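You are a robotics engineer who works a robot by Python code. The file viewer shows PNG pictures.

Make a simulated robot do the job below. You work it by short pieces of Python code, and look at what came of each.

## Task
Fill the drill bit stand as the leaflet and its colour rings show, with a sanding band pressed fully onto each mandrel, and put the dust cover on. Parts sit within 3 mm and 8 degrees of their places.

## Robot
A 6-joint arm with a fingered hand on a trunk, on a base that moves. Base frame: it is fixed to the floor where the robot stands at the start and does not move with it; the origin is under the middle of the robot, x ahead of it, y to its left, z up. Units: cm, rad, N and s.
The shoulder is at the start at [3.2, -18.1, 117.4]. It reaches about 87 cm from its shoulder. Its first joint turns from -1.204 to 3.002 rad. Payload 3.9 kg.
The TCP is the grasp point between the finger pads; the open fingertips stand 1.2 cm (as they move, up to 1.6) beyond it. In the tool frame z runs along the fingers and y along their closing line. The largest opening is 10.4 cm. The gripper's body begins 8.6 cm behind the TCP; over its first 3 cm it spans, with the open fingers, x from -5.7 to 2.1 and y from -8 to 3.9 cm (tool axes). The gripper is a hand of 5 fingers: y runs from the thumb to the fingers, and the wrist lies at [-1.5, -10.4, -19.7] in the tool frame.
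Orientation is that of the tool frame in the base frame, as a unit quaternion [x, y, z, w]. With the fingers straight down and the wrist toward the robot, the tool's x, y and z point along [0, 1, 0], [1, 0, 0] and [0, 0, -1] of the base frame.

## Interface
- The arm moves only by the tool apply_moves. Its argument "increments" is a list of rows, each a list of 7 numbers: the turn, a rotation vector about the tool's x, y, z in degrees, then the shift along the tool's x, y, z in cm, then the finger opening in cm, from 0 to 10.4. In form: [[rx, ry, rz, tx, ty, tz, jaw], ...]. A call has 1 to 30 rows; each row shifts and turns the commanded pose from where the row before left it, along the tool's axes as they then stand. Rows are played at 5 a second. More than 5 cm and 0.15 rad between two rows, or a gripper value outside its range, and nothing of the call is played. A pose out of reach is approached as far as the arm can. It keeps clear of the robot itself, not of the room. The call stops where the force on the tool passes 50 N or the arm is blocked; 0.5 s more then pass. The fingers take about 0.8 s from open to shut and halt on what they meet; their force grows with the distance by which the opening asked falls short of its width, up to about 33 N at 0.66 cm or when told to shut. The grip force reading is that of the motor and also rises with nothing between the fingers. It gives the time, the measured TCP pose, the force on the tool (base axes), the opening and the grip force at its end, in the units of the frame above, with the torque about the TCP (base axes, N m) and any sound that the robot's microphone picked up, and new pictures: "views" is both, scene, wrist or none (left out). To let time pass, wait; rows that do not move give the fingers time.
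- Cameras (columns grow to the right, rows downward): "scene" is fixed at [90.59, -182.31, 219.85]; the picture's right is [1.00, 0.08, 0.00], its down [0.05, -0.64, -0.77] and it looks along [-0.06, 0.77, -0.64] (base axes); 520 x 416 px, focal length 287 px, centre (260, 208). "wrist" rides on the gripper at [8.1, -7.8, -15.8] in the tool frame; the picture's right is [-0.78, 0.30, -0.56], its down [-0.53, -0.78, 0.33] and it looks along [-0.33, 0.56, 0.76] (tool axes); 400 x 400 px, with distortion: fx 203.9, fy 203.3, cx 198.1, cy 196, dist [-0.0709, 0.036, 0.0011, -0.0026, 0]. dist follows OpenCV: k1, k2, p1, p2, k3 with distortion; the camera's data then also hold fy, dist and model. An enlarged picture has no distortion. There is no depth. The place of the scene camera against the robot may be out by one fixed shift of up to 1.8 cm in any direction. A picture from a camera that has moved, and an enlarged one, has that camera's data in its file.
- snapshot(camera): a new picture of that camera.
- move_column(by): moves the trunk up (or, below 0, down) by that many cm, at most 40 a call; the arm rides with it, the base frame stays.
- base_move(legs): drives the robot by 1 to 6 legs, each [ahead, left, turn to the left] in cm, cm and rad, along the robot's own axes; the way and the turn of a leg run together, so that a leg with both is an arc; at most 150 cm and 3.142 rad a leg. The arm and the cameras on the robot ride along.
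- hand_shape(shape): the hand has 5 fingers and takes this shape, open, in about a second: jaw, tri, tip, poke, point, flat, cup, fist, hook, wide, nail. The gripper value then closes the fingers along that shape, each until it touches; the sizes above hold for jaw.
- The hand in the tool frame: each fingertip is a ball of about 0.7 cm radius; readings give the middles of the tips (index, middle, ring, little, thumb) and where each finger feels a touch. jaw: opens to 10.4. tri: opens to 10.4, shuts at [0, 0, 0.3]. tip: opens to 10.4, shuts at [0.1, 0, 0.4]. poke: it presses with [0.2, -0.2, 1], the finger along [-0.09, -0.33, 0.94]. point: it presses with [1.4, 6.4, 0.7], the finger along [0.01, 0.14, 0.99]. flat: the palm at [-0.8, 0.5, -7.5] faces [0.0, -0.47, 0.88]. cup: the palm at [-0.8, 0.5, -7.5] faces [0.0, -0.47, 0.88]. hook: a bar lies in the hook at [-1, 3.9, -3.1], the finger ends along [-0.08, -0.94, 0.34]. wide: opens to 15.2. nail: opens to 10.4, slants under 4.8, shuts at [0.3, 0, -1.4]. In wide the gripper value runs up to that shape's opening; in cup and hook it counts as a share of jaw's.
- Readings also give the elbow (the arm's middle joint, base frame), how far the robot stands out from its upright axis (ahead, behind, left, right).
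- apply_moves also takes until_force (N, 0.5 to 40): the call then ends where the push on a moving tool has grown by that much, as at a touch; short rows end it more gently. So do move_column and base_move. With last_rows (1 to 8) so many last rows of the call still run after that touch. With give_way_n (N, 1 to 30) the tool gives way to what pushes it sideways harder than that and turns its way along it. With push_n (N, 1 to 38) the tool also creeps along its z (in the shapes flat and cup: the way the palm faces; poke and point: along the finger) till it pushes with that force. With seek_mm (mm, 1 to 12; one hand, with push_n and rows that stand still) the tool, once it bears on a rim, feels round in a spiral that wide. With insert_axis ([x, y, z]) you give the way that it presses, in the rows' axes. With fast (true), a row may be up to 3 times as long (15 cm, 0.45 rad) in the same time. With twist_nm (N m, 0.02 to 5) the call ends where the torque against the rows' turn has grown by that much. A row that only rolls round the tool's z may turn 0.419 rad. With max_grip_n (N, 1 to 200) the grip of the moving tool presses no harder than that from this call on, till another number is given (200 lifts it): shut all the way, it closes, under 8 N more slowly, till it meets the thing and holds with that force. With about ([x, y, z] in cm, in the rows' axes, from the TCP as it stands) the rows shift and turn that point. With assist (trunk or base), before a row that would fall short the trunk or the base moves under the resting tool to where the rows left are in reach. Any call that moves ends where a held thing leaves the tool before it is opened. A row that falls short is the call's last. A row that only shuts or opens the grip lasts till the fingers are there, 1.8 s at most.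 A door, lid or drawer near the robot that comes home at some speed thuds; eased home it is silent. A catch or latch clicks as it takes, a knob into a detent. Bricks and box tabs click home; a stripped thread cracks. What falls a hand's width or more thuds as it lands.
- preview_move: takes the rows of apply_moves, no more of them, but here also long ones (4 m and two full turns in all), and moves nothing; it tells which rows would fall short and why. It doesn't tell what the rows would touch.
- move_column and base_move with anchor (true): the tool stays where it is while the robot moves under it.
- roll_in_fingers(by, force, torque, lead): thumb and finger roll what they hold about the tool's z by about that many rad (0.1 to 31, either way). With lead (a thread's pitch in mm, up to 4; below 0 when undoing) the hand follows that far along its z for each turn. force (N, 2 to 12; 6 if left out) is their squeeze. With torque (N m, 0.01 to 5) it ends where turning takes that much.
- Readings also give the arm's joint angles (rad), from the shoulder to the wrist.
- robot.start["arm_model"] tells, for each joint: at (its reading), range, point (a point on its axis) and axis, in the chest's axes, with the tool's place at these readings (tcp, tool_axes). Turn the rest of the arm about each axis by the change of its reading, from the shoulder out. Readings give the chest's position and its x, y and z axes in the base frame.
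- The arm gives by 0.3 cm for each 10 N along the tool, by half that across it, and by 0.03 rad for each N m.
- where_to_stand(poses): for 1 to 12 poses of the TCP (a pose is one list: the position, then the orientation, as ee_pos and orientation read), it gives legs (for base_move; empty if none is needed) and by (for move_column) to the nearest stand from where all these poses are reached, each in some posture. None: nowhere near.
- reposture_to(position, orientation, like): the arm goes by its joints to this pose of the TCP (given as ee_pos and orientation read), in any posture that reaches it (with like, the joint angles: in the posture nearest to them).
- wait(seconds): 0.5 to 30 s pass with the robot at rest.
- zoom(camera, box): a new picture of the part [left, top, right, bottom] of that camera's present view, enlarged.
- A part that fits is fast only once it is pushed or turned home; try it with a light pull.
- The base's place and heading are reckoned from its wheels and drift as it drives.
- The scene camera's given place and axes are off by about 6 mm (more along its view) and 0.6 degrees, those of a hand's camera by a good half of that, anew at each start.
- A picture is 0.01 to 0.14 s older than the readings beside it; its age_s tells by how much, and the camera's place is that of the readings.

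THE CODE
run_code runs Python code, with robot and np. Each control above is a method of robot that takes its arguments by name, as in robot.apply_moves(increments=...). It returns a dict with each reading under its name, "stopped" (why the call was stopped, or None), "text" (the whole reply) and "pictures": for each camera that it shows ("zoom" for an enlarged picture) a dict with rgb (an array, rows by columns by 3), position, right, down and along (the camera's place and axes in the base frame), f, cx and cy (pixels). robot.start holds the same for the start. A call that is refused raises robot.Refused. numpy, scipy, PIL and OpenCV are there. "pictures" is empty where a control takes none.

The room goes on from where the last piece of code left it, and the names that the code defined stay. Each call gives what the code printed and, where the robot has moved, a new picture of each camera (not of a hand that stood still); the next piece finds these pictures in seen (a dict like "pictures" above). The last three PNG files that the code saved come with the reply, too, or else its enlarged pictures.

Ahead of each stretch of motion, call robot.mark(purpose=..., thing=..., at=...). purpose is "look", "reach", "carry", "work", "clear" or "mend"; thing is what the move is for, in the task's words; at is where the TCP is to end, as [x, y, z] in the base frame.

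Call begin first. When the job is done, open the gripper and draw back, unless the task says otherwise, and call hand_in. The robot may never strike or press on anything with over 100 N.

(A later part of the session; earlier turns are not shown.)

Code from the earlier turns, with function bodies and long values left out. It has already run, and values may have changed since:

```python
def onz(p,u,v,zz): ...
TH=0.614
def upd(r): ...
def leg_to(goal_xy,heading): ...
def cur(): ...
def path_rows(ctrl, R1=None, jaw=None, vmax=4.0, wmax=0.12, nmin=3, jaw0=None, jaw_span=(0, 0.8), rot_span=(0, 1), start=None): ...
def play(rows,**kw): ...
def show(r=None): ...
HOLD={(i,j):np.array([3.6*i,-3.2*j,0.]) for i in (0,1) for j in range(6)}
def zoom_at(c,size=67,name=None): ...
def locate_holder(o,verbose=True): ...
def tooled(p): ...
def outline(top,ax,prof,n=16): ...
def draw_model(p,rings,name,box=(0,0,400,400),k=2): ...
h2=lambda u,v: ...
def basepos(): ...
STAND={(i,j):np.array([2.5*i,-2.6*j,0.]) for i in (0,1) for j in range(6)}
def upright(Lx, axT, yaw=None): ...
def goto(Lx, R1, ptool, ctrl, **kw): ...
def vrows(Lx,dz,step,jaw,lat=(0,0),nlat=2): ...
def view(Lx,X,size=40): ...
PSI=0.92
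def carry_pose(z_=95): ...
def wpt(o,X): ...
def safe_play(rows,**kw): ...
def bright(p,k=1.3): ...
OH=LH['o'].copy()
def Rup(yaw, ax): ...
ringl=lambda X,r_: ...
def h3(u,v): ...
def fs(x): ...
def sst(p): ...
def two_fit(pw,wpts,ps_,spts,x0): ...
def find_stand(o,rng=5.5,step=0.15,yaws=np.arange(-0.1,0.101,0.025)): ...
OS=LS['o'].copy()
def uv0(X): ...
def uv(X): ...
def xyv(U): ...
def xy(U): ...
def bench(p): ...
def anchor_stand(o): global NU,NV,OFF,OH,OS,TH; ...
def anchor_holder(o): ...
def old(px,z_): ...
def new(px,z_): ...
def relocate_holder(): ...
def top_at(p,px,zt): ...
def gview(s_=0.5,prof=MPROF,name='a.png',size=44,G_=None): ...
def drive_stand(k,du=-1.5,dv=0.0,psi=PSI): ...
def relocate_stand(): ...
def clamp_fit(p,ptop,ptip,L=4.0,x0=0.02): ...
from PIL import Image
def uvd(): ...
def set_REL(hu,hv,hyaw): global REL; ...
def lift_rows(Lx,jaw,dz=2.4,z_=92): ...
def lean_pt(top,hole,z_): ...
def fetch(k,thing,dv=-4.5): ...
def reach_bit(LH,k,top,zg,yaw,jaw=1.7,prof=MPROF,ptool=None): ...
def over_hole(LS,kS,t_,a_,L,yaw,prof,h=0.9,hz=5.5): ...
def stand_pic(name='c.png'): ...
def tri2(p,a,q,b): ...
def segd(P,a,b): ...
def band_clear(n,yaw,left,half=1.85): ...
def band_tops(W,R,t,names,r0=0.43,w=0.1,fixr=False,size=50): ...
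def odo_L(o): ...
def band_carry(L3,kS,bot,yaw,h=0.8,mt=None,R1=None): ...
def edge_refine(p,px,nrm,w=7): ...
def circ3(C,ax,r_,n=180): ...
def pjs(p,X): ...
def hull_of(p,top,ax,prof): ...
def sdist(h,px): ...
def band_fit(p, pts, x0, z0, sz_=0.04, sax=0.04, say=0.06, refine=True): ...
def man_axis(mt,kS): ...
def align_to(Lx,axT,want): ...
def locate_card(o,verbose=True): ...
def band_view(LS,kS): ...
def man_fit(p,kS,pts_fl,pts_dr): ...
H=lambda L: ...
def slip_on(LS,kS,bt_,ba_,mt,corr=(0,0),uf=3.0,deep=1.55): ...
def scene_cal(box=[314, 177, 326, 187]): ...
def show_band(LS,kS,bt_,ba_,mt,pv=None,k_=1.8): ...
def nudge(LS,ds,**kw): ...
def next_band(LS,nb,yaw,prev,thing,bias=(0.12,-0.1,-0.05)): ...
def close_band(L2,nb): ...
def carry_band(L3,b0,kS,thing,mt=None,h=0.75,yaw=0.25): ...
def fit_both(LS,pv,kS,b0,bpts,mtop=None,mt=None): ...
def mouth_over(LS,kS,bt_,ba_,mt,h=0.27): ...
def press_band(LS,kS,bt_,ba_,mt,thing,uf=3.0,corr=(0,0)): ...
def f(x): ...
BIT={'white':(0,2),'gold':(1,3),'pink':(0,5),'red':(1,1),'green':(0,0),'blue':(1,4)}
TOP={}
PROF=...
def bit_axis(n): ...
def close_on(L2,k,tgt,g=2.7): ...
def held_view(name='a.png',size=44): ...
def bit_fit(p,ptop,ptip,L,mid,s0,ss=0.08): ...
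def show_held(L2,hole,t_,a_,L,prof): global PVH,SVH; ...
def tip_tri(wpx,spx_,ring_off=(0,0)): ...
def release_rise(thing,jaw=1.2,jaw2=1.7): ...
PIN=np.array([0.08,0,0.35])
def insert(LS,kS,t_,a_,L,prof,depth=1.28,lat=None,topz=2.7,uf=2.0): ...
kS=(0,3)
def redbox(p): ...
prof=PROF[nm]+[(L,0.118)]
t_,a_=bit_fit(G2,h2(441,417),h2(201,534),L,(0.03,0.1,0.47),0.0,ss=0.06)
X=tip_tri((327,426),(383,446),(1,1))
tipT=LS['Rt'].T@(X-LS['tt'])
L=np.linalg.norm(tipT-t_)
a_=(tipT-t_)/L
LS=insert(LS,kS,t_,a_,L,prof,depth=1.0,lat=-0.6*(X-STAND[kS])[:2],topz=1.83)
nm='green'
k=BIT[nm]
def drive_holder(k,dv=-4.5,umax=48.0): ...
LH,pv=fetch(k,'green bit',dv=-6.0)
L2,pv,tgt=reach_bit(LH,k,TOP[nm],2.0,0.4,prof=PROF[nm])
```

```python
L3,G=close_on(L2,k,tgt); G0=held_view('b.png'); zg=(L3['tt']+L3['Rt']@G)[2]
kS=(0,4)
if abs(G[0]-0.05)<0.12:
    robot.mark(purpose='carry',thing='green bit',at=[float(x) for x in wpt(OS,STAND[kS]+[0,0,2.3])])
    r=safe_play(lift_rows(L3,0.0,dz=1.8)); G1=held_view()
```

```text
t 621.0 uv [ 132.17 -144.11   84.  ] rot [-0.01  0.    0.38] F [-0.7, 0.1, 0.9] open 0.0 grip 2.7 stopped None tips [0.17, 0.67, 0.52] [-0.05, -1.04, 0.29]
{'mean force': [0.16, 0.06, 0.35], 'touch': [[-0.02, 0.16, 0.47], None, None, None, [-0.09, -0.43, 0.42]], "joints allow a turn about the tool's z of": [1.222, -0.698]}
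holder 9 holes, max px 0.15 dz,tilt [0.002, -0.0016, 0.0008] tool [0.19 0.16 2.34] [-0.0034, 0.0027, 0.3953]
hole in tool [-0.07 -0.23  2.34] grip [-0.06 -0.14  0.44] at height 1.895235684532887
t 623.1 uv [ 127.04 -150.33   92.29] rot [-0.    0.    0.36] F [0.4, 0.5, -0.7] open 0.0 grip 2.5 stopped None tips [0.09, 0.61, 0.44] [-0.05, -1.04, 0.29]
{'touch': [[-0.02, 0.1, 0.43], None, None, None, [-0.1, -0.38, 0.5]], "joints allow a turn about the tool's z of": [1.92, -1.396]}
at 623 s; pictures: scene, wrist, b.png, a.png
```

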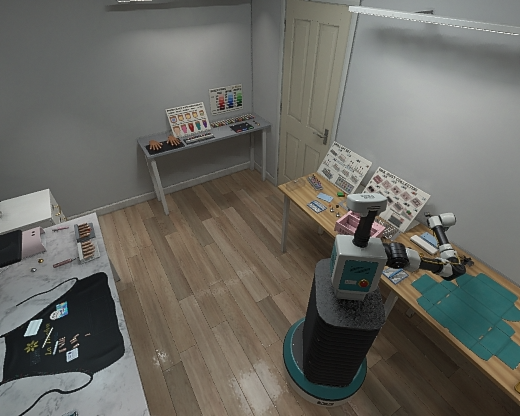

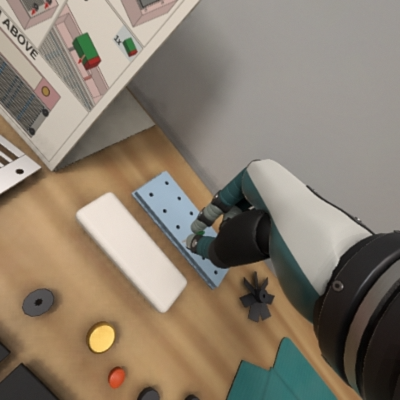

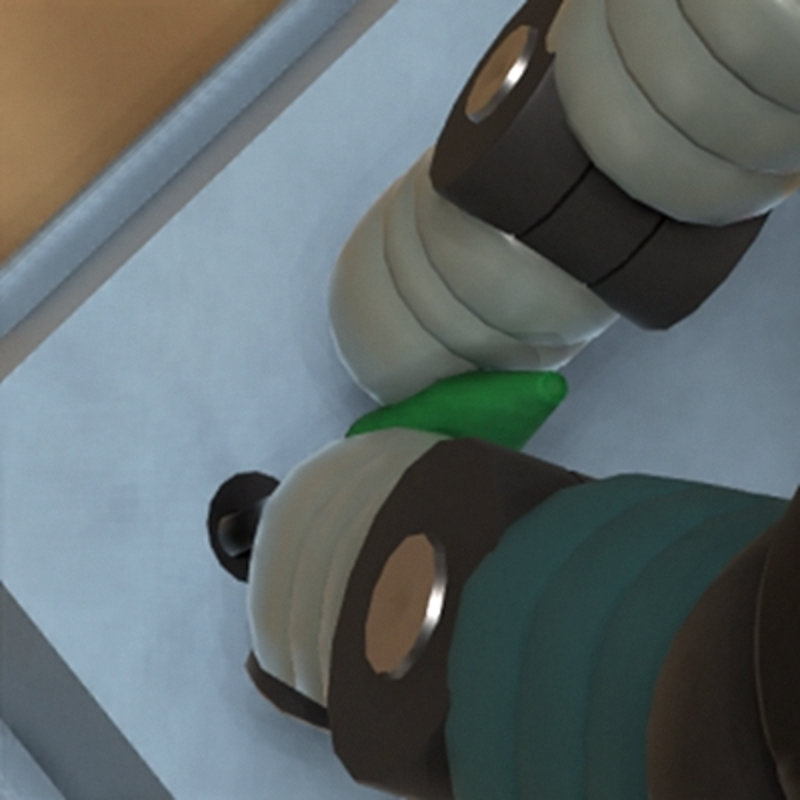

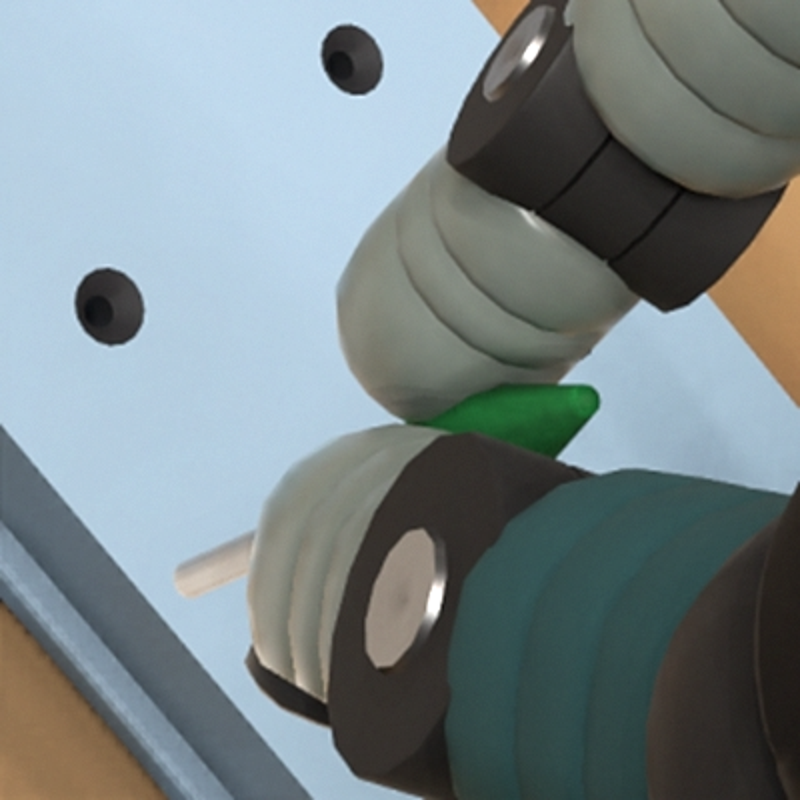

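```python
L=4.3; prof=PROF[nm]+[(L,0.118)]
print('at the grasp',onz(G0,*h2(550,385),2.34-3.11))
t_,a_=bit_fit(G1,h2(583,401),h2(189,581),L,(-0.1,-0.14,0.45),1.22); print('at the pinch',t_+a_*1.22)
draw_model(bright(G1),outline(t_,a_,prof),'b.png')
P0=tooled(zoom_at((194,232),24))
r=upd(robot.wait(seconds=1.0)); show(r)
P1=tooled(zoom_at((194,232),24))
Image.fromarray(np.hstack([bright(P0,1.3)['rgb'],bright(P1,1.3)['rgb']])).resize((1400,700),Image.BICUBIC).save('a.png')
```

```text
at the grasp [ 0.05 -0.05 -0.77]
top [-0.14 -0.06 -0.82] axis [-0.03 -0.05  1.  ] tip [-0.29 -0.27  3.48] [-0.1  0.  -0.   0.  -0.7  0.4 -0.3 -0.2  0.6]
at the pinch [-0.18 -0.12  0.4 ]
t 624.1 uv [ 127.07 -150.34   92.28] rot [0.   0.   0.36] F [0.7, 0.4, 0.2] open 0.0 grip 2.7 stopped None tips [0.09, 0.61, 0.44] [-0.05, -1.04, 0.29]
{'mean force': [-0.07, 0.03, -0.06], 'touch': [[-0.1, 0.01, 0.37], None, None, None, [-0.12, -0.45, 0.37]]}
at 624 s; pictures: scene, wrist, b.png, a.png
```

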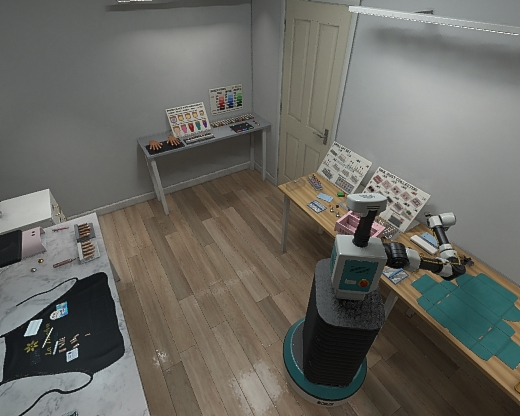

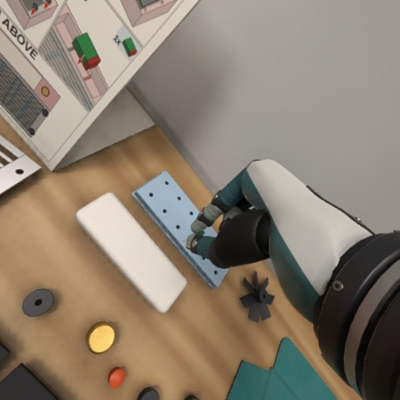

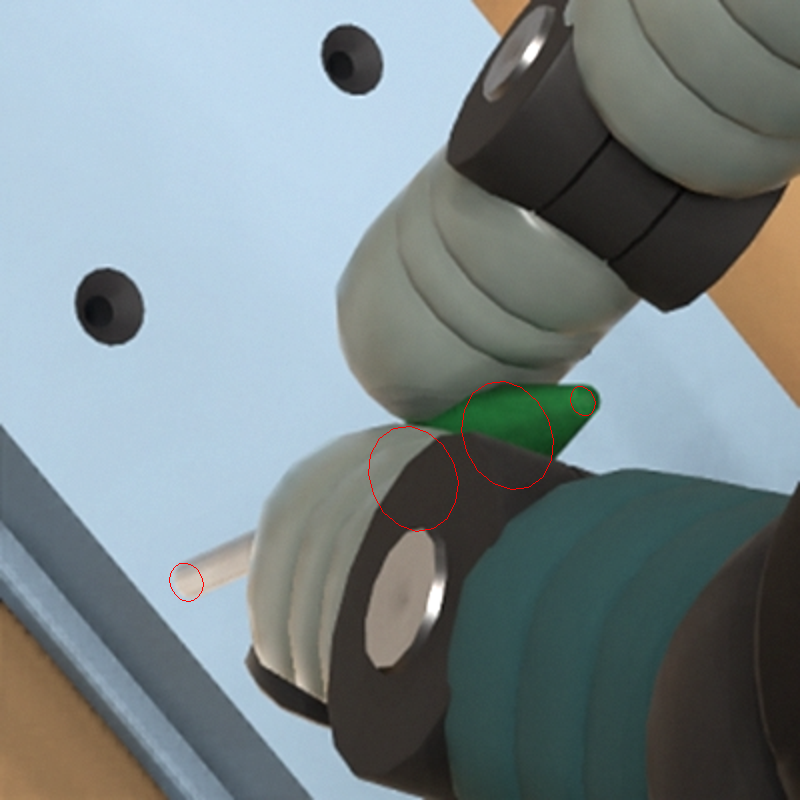

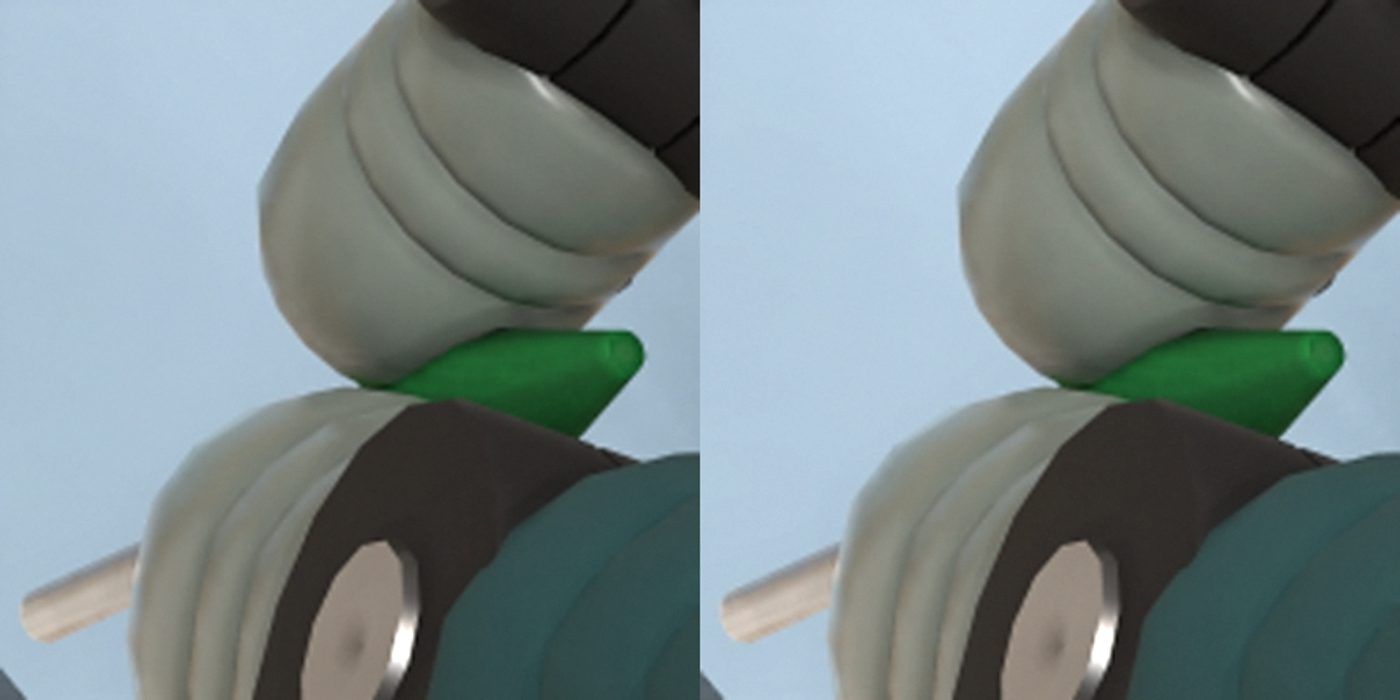

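```python
k=(0,2); LH=locate_holder(L3['o']); tipT=t_+a_*L; hole=HOLD[k]
robot.mark(purpose='mend',thing='green bit',at=[float(x) for x in wpt(OH,hole+[0,0,2.3])])
R1=upright(LH,a_,0.4); p0=LH['tt']+LH['Rt']@tipT
rows=goto(LH,R1,tipT,[np.r_[hole[:2]+0.25*(p0-hole)[:2],5.5],hole+[0,0,4],hole+[0,0,0.7]],jaw=0.0,vmax=2.3,rot_span=(0,0.75))
r=safe_play(rows)
L2=locate_holder(LH['o']); print('tip',L2['tt']+L2['Rt']@tipT-hole)
pv=view(L2,hole+[0,0,1.8],44); draw_model(bright(pv),outline(L2['tt']+L2['Rt']@t_,L2['Rt']@a_,prof),'a.png')
```

```text
holder 7 holes, max px 0.04 dz,tilt [0.0243, -0.0005, -0.0004] tool [-4.8  -6.24 10.62] [0.0038, 0.0035, 0.3728]
t 625.7 uv [ 131.67 -150.45   85.71] rot [ 0.04 -0.04  0.38] F [-0.1, 0.4, 0.4] open 0.09 grip 3.3 stopped None tips [0.09, 0.61, 0.44] [-0.05, -1.04, 0.29]
{'touch': [[-0.12, 0.15, 0.39], None, None, None, [-0.14, -0.36, 0.25]], "joints allow a turn about the tool's z of": [1.571, -0.873]}
holder 9 holes, max px 0.05 dz,tilt [-0.088, 0.0005, -0.0003] tool [-0.07 -6.22  3.96] [0.044, -0.0446, 0.3929]
tip [-0.09 -0.01  0.47]
at 626 s; pictures: scene, wrist, a.png
```

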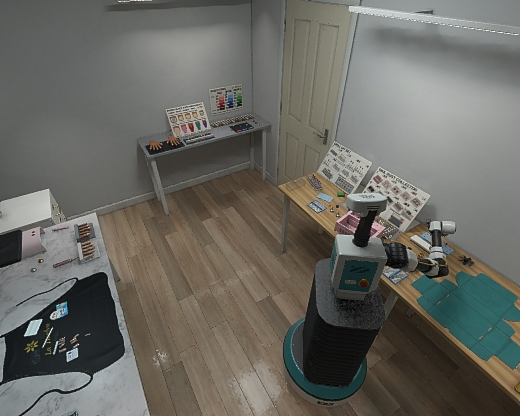

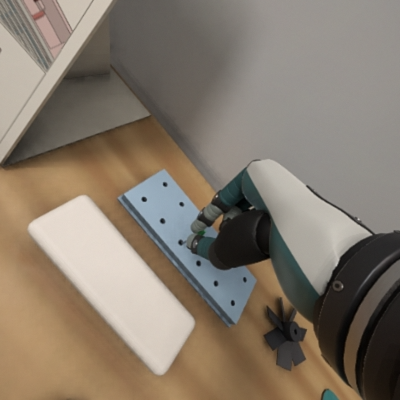

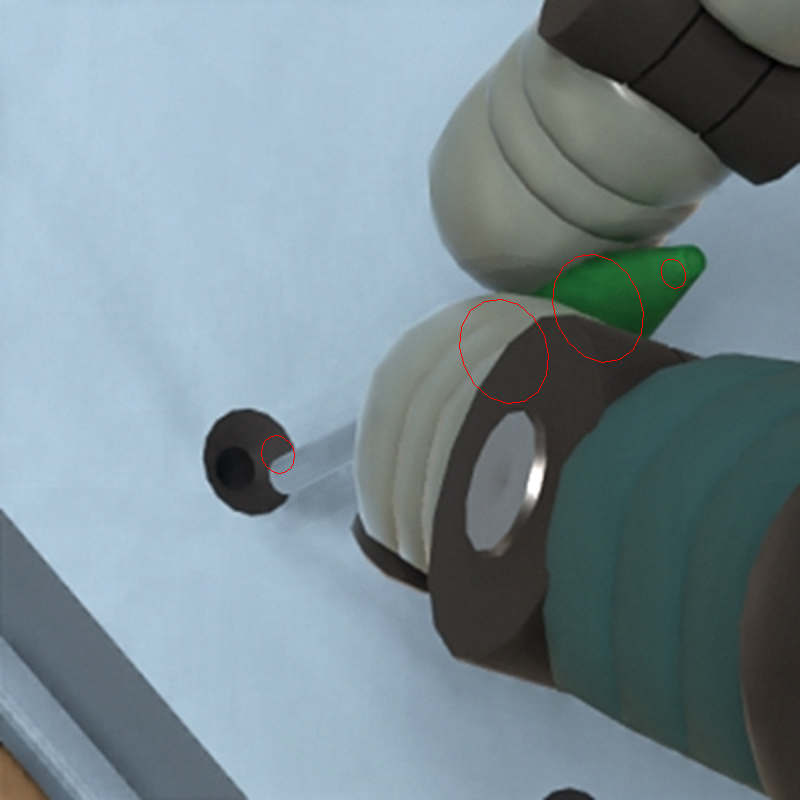

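```python
t_,a_=bit_fit(tooled(pv),h2(690,261),h2(286,477),L,(-0.17,-0.1,0.33),1.22); print('at the pinch',t_+a_*1.22)
tipT=t_+a_*L; d=L2['tt']+L2['Rt']@tipT-hole; print('tip',d)
r=safe_play(vrows(L2,-0.1,0.38,0.0,lat=-d[:2]*0.9,nlat=1)+vrows(L2,-(d[2]+1.0),0.35,0.0),until_force=2.0)
L2=locate_holder(L2['o']); print('tip',L2['tt']+L2['Rt']@tipT-hole); G0=held_view()
```

```text
top [-0.18  0.02 -0.89] axis [-0.04 -0.1   0.99] tip [-0.34 -0.43  3.39] [-0.  -0.  -0.  -0.  -0.4 -0.1 -0.5 -0.2  0. ]
at the pinch [-0.22 -0.11  0.33]
tip [-0.22 -0.12  0.55]
t 627.3 uv [ 132.05 -150.53   84.09] rot [ 0.04 -0.04  0.38] F [-0.6, 0.3, -0.1] open 0.09 grip 2.4 stopped None tips [0.09, 0.61, 0.44] [-0.05, -1.04, 0.29]
{'touch': [[-0.12, 0.05, 0.41], None, None, None, [-0.2, -0.5, 0.29]], "joints allow a turn about the tool's z of": [1.571, -0.698]}
holder 9 holes, max px 0.04 dz,tilt [-0.0655, 0.001, 0.0007] tool [ 0.22 -6.24  2.39] [0.0437, -0.0449, 0.3924]
tip [ 0.07 -0.14 -1.03]
at 627 s; pictures: scene, wrist, a.png
```

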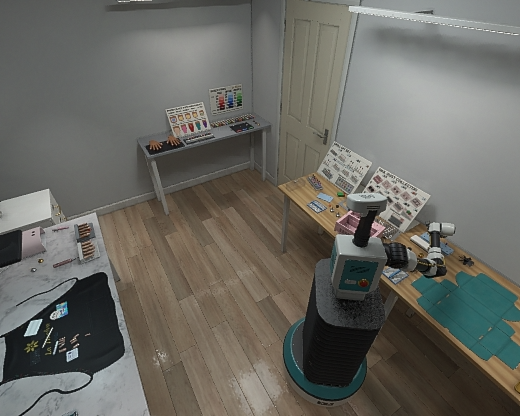

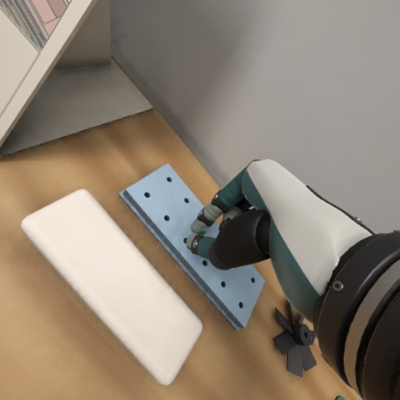

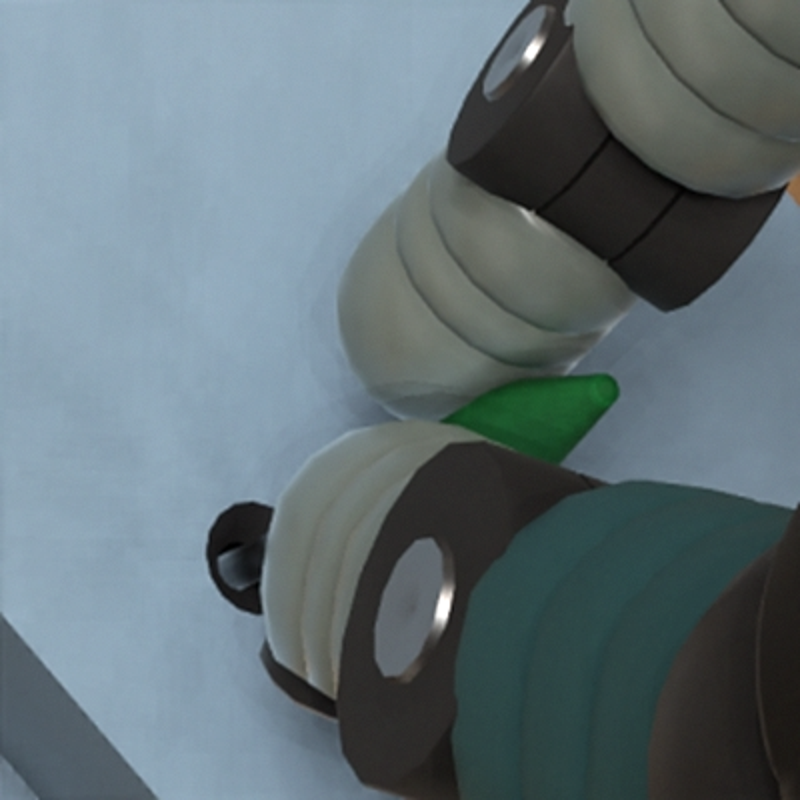

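```python
r=play([[0,0,0,0,0,0,1.2],[0,0,0,-0.28,-0.1,0.05,1.2],[0,0,0,0,0,0,1.2]]); show(r)
L2=locate_holder(L2['o']); print('hole in tool',L2['Rt'].T@(hole-L2['tt']))
pv=view(L2,hole+[0,0,1.5],44); draw_model(bright(pv),[],'a.png')
```

```text
t 628.8 uv [ 131.97 -150.84   84.1 ] rot [ 0.04 -0.04  0.38] F [0.1, 0.4, -0.2] open 1.0 grip 0.1 stopped None tips [0.05, 1.31, 0.46] [0.1, -1.49, 0.3]
{"joints allow a turn about the tool's z of": [1.571, -0.698]}
holder 9 holes, max px 0.26 dz,tilt [-0.0627, -0.0009, -0.0003] tool [ 0.24 -6.52  2.39] [0.044, -0.0461, 0.3919]
hole in tool [ 0.12 -0.3   2.38]
at 629 s; pictures: scene, wrist, a.png
```

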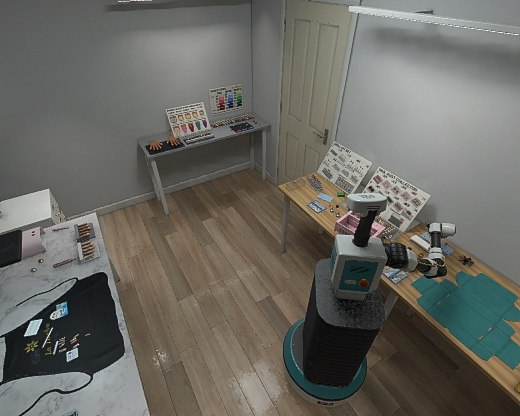

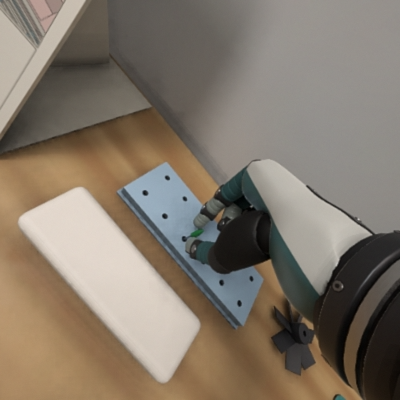

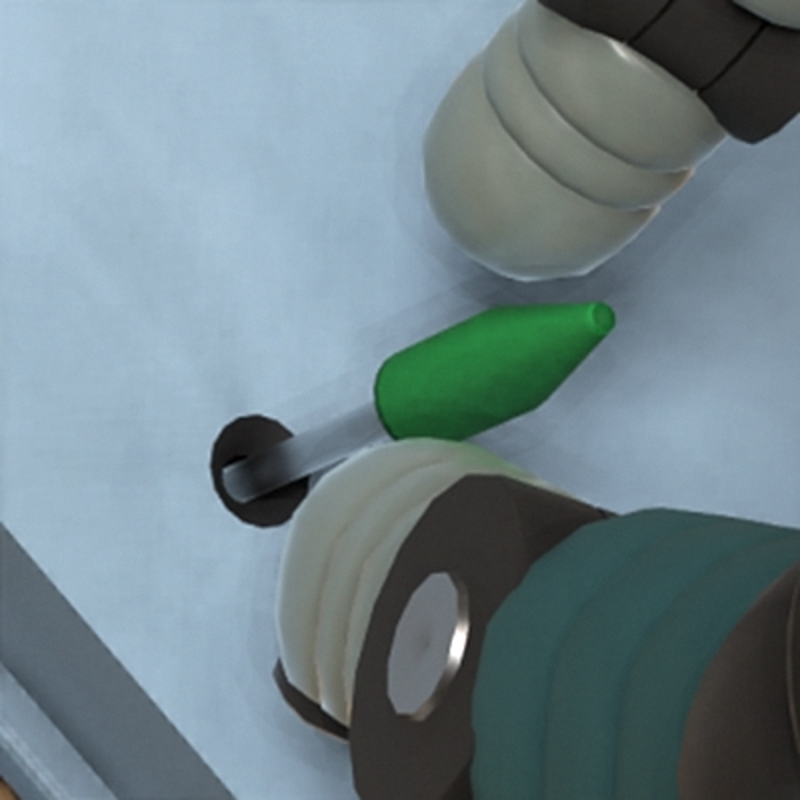

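```python
top=top_at(pv,(602,317),3.11); print('lean',top-hole)
zp=(L2['tt']+L2['Rt']@PIN)[2]; off=L2['Rt'].T@(lean_pt(top,hole,zp)-L2['tt']); print('head at the pinch (tool)',off,'height',zp)
pre=[] if abs(off[0]-0.08)<0.07 else [[0,0,0,float(off[0]-0.08),0,0,1.2],[0,0,0,0,0,0,1.2]]
r=play(pre+[[0,0,0,0,0,0,0.0],[0,0,0,0,0,0,0.0]],max_grip_n=2.6); show(r)
L3=locate_holder(L2['o']); tc=r['touch']; G=0.5*(np.array(tc[0])+np.array(tc[4])); zg=(L3['tt']+L3['Rt']@G)[2]; print(G,zg); G0=held_view()
```

```text
lean [ 0.31 -0.16  3.11]
head at the pinch (tool) [-0.   -0.03  0.35] height 2.04334900810665
t 630.1 uv [ 132.   -150.85   84.06] rot [ 0.04 -0.04  0.38] F [1.0, -0.3, 0.3] open 0.0 grip 3.0 stopped None tips [0.05, 0.74, 0.52] [0.0, -1.15, 0.3]
{'mean force': [-0.02, -0.21, 0.05], 'touch': [[0.08, 0.05, 0.41], None, None, None, [-0.01, -0.36, 0.39]], "joints allow a turn about the tool's z of": [1.571, -0.698]}
holder 9 holes, max px 0.16 dz,tilt [-0.0617, -0.0005, -0.0002] tool [ 0.26 -6.53  2.35] [0.0444, -0.0456, 0.3922]
[ 0.04 -0.15  0.4 ] 1.944282774746973
at 630 s; pictures: scene, wrist, a.png
```

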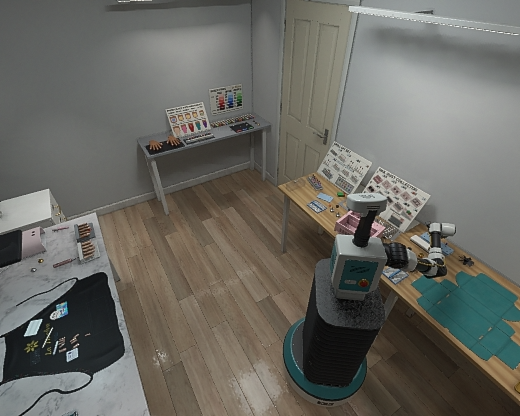

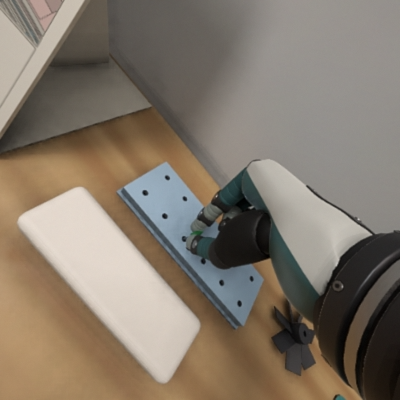

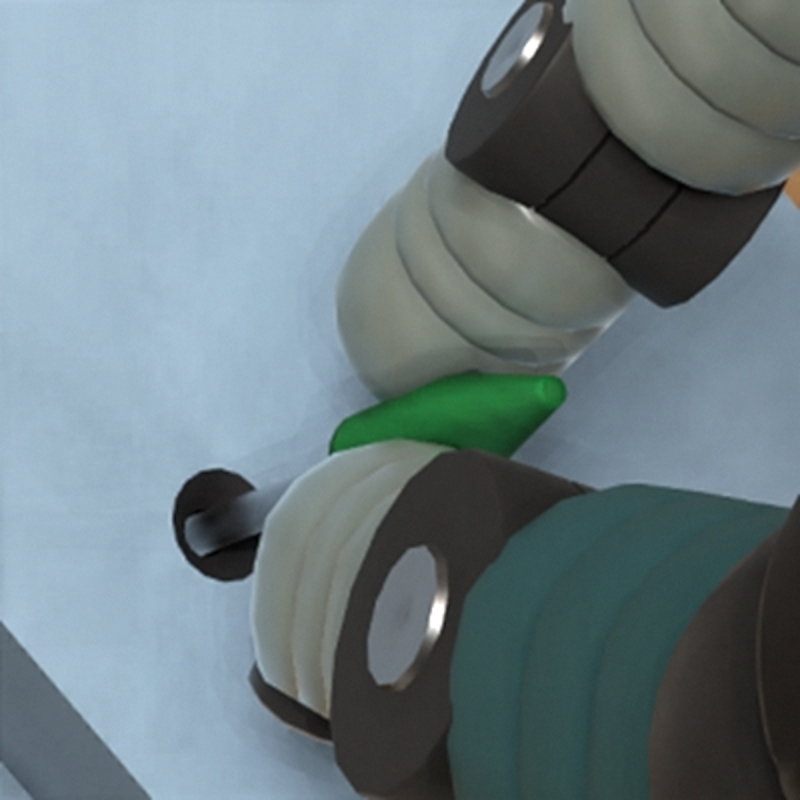

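```python
def lift_axis(Lx,G,hole,dz=1.8,z_=92):
    g=Lx['tt']+Lx['Rt']@G; d=g-(hole+[0,0,-0.7]); d=d/d[2]*dz; dT=Lx['Rt'].T@d
    up=[[0,0,0,*map(float,dT*w),0.0] for w in (0.2,0.35,0.45)]
    p,R=cur(); p1=p+R.apply(dT); g,Rg=carry_pose(z_)
    return up+path_rows([p1+[0,0,2],np.r_[0.5*(p1+g)[:2],g[2]],g],Rg,jaw=0.0,jaw0=0.0,vmax=2.6,rot_span=(0.1,1),start=(p1,R))
robot.mark(purpose='carry',thing='green bit',at=[float(x) for x in wpt(OS,STAND[kS]+[0,0,2.3])])
r=safe_play(lift_axis(L3,G,hole)); G1=held_view()
```

```text
t 632.2 uv [ 126.89 -150.34   91.82] rot [0.   0.   0.35] F [0.3, 0.7, 0.0] open 0.0 grip 2.6 stopped None tips [0.23, 0.64, 0.51] [0.0, -1.15, 0.3]
{'touch': [[0.09, 0.07, 0.45], None, None, None, [-0.03, -0.39, 0.44]], "joints allow a turn about the tool's z of": [1.92, -1.396]}
at 632 s; pictures: scene, wrist, a.png
```

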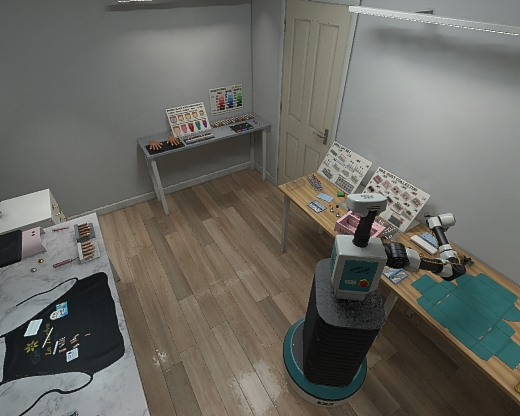

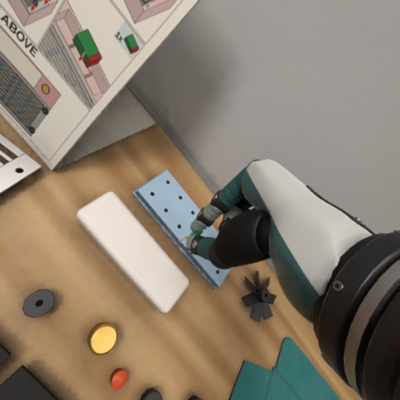

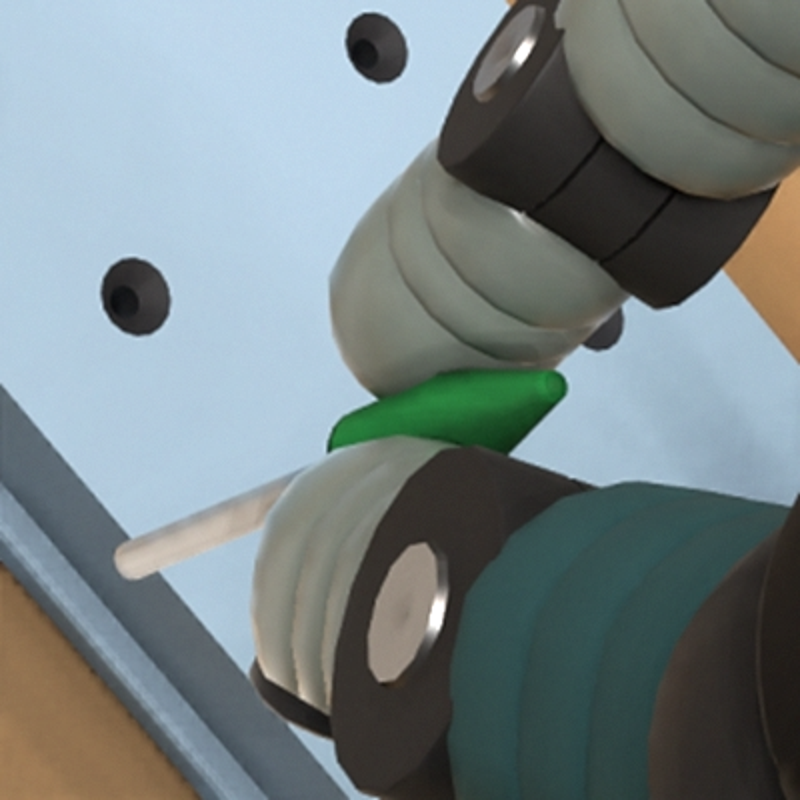

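```python
r=drive_stand(kS,du=-1.0,dv=1.0,psi=PSI-0.0)
LS=relocate_stand(); G2=held_view()
```

```text
t 637.0 uv [107.79 -61.26  91.98] rot [0.   0.   0.38] F [-0.4, 0.0, 0.4] open 0.0 grip 3.2 stopped None tips [0.23, 0.64, 0.51] [0.0, -1.15, 0.3]
{'touch': [[0.03, 0.08, 0.46], None, None, None, [-0.02, -0.37, 0.46]]}
base (array([ 31.09, -62.66]), np.float64(0.922))
stand 12 rings, max px 0.16 dz,tilt [0.0207, 0.0002, 0.0009] tool [ -1.21 -10.91   9.24] [0.0024, -0.0008, 0.654]
score 0.59 stand moved in odometry by [ 1.88 -0.54] -0.01
base (array([ 29.33, -62.93]), np.float64(0.932))
at 637 s; pictures: scene, wrist, a.png
```

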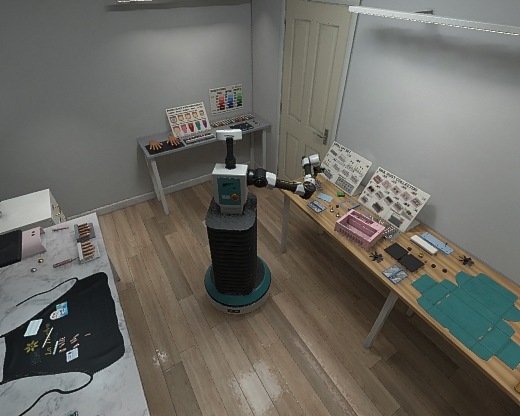

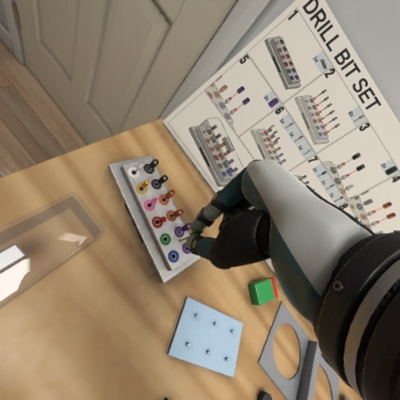

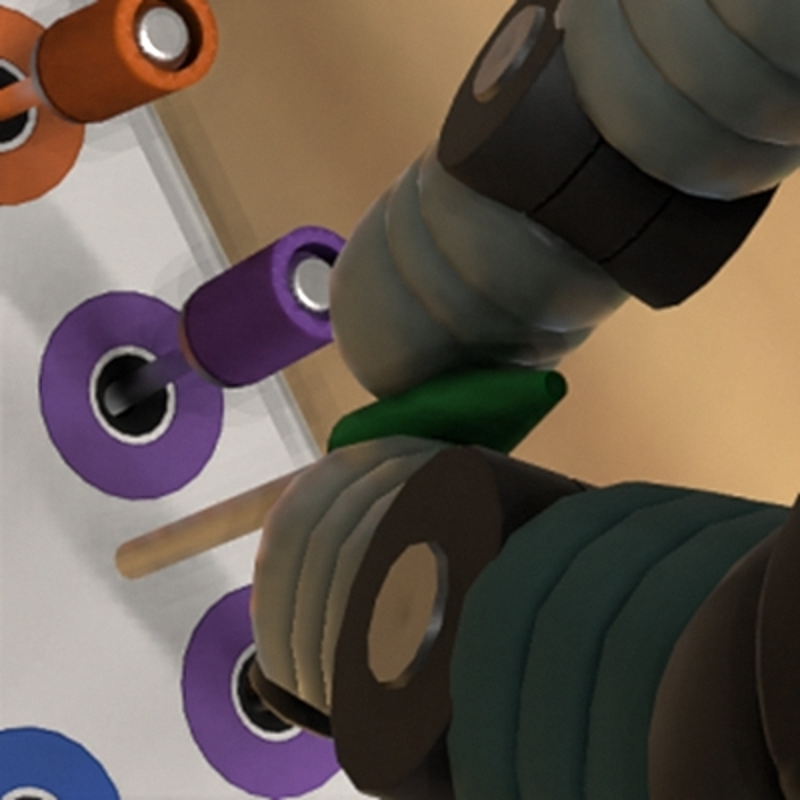

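```python
L=4.27; prof=PROF[nm]+[(L,0.118)]
t_,a_=bit_fit(G2,h2(552,384),h2(130,561),L,(0.03,-0.15,0.42),1.17)
LS=over_hole(LS,kS,t_,a_,L,0.49,prof,h=0.7)
```

```text
top [ 0.04 -0.04 -0.77] axis [ 0.02 -0.07  1.  ] tip [ 0.13 -0.35  3.49] [-0.   0.1 -0.   0.   0.3  0.4 -0.4  0.1  0.3]
[[-0.77, -0.3, 5.11], [-0.22, -0.08, 3.46], [-0.01, -0.01, 1.74], [-0.0, 0.0, 0.7]]
t 638.2 uv [107.42 -60.77  86.95] rot [-0.02 -0.07  0.23] F [-0.5, 1.4, 0.0] open 0.0 grip 2.5 stopped None tips [0.23, 0.64, 0.51] [0.0, -1.15, 0.3]
{'touch': [[0.16, 0.09, 0.43], None, None, None, [-0.03, -0.37, 0.47]], "joints allow a turn about the tool's z of": [1.745, -1.396]}
stand 11 rings, max px 0.21 dz,tilt [-0.0046, -0.0006, 0.0029] tool [  0.09 -10.52   4.21] [-0.0029, -0.0729, 0.4911]
tip [-0.02 -0.12  0.7 ] axis [-0. -0. -1.]
at 638 s; pictures: scene, wrist, a.png, c.png
```

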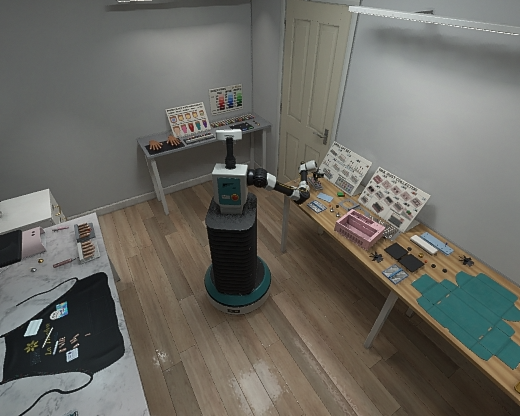

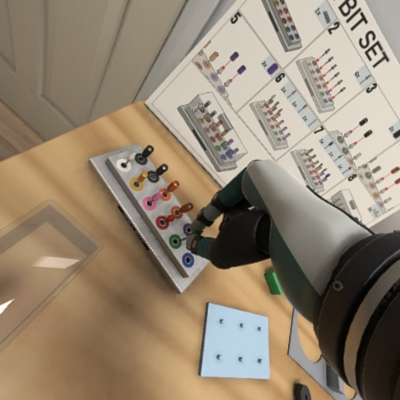

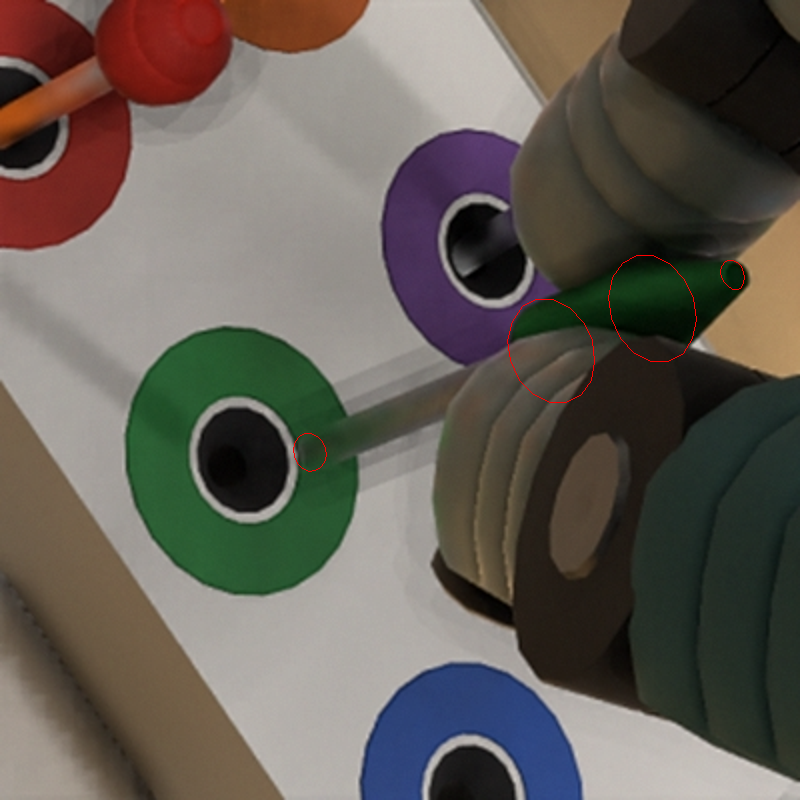

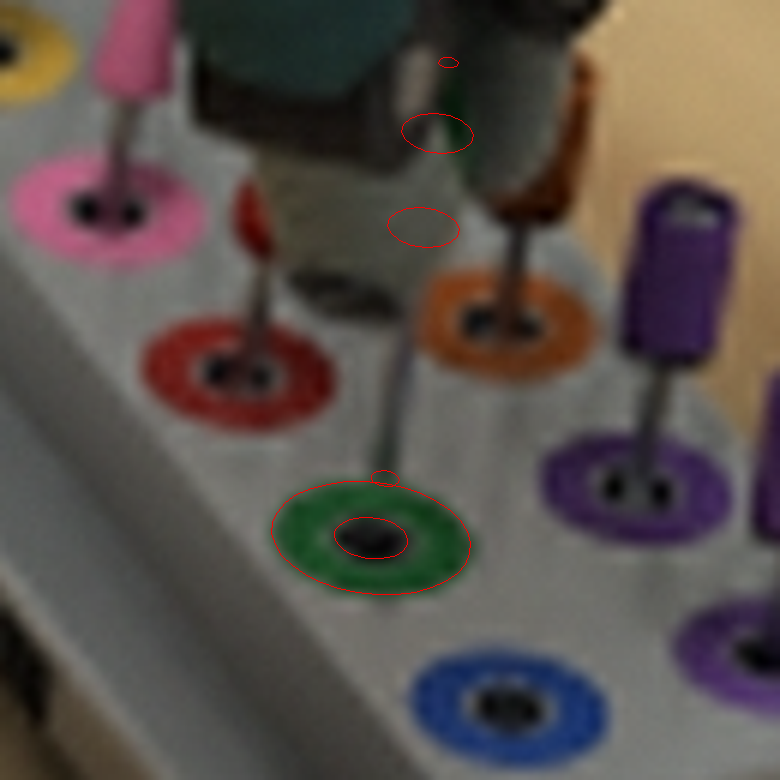

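```python
LS=insert(LS,kS,t_,a_,L,prof,depth=1.0,lat=(0.02,0.1),topz=3.08)
```

```text
t 639.8 uv [107.43 -60.58  85.35] rot [-0.02 -0.07  0.23] F [-0.1, -1.0, -0.4] open 0.0 grip 1.9 stopped None tips [0.23, 0.64, 0.51] [0.0, -1.15, 0.3]
{'touch': [[0.07, 0.05, 0.38], None, None, None, [0.0, -0.43, 0.38]], "joints allow a turn about the tool's z of": [1.745, -1.396]}
stand 10 rings, max px 0.27 dz,tilt [0.0316, -0.0005, 0.0037] tool [  0.08 -10.34   2.62] [-0.0028, -0.073, 0.4924]
tip [-0.04  0.07 -0.89]
at 640 s; pictures: scene, wrist, a.png
```

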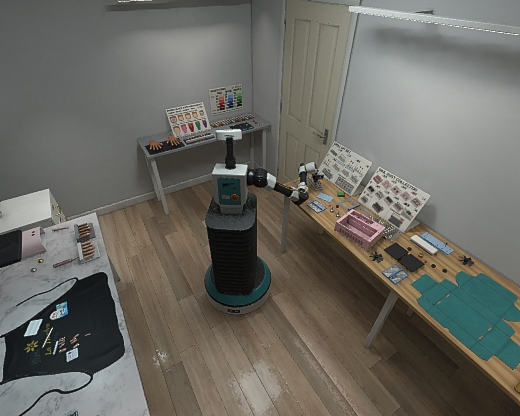

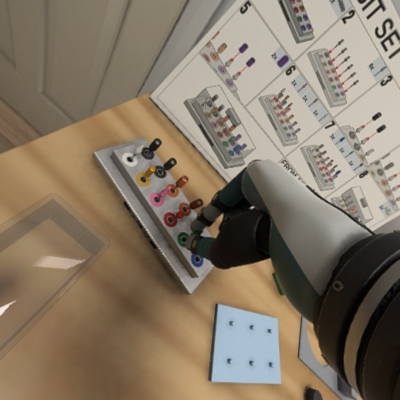

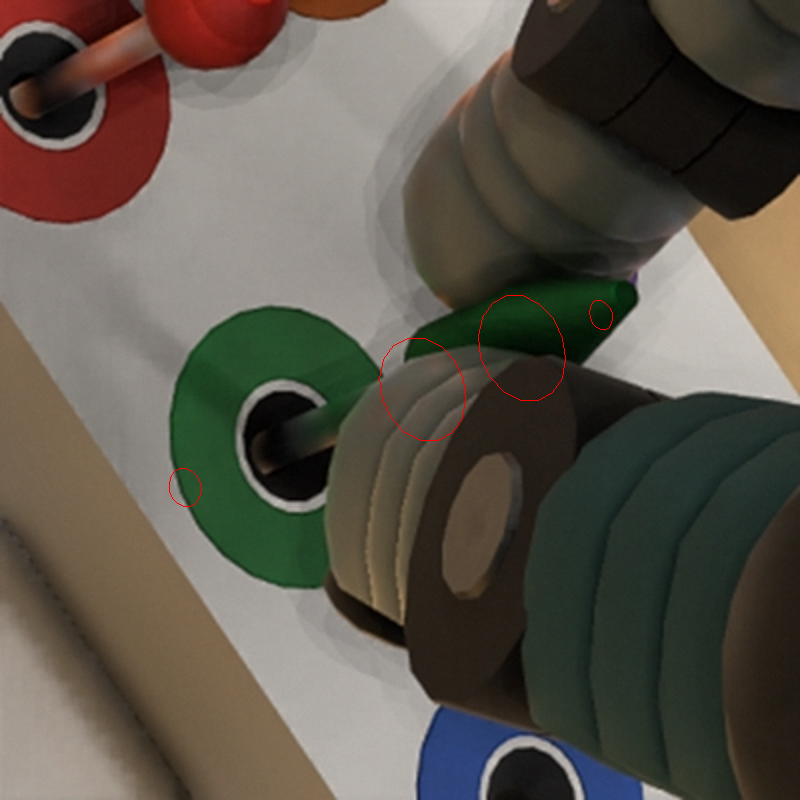

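```python
r=play([[0,0,0,*map(float,LS['Rt'].T@np.array([0,0,-0.22])),0.0]],until_force=2.0); show(r)
r=release_rise('green bit')
nm='blue'; k=BIT[nm]
LH,pv=fetch(k,'blue bit',dv=-4.5)
draw_model(bright(pv,1.2),outline(TOP[nm],bit_axis(nm),PROF[nm],n=24),'a.png'); stand_pic()
```

```text
t 640.7 uv [107.5  -60.53  85.04] rot [-0.02 -0.07  0.23] F [0.7, -0.6, 0.5] open 0.0 grip 2.9 stopped None tips [0.23, 0.64, 0.51] [0.0, -1.15, 0.3]
{'touch': [[0.1, 0.1, 0.4], None, None, None, [-0.02, -0.34, 0.46]], "joints allow a turn about the tool's z of": [1.745, -1.396]}
t 643.6 uv [106.03 -60.05  94.98] rot [0.   0.   0.39] F [-0.2, 0.1, 0.4] open 1.52 grip 0.1 stopped None tips [0.02, 1.48, 0.34] [0.0, -1.56, 0.25]
{"joints allow a turn about the tool's z of": [1.92, -1.396]}
t 651.4 uv [ 126.17 -159.89   94.99] rot [-0.   -0.    0.37] F [0.1, 0.4, 0.0] open 1.52 grip 0.1 stopped None tips [0.02, 1.48, 0.34] [0.0, -1.56, 0.25]
base (array([  48.87, -161.87]), np.float64(0.912))
holder 12 holes, max px 0.11 dz,tilt [-0.0604, -0.0007, 0.0018] tool [ -3.5  -13.53  13.32] [0.0024, -0.0009, 0.3955]
score 7.42 holder moved in odometry by [-1.79 -2.2 ] -0.015
base (array([  50.89, -160.86]), np.float64(0.927))
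at 651 s; pictures: scene, wrist, a.png, c.png
```

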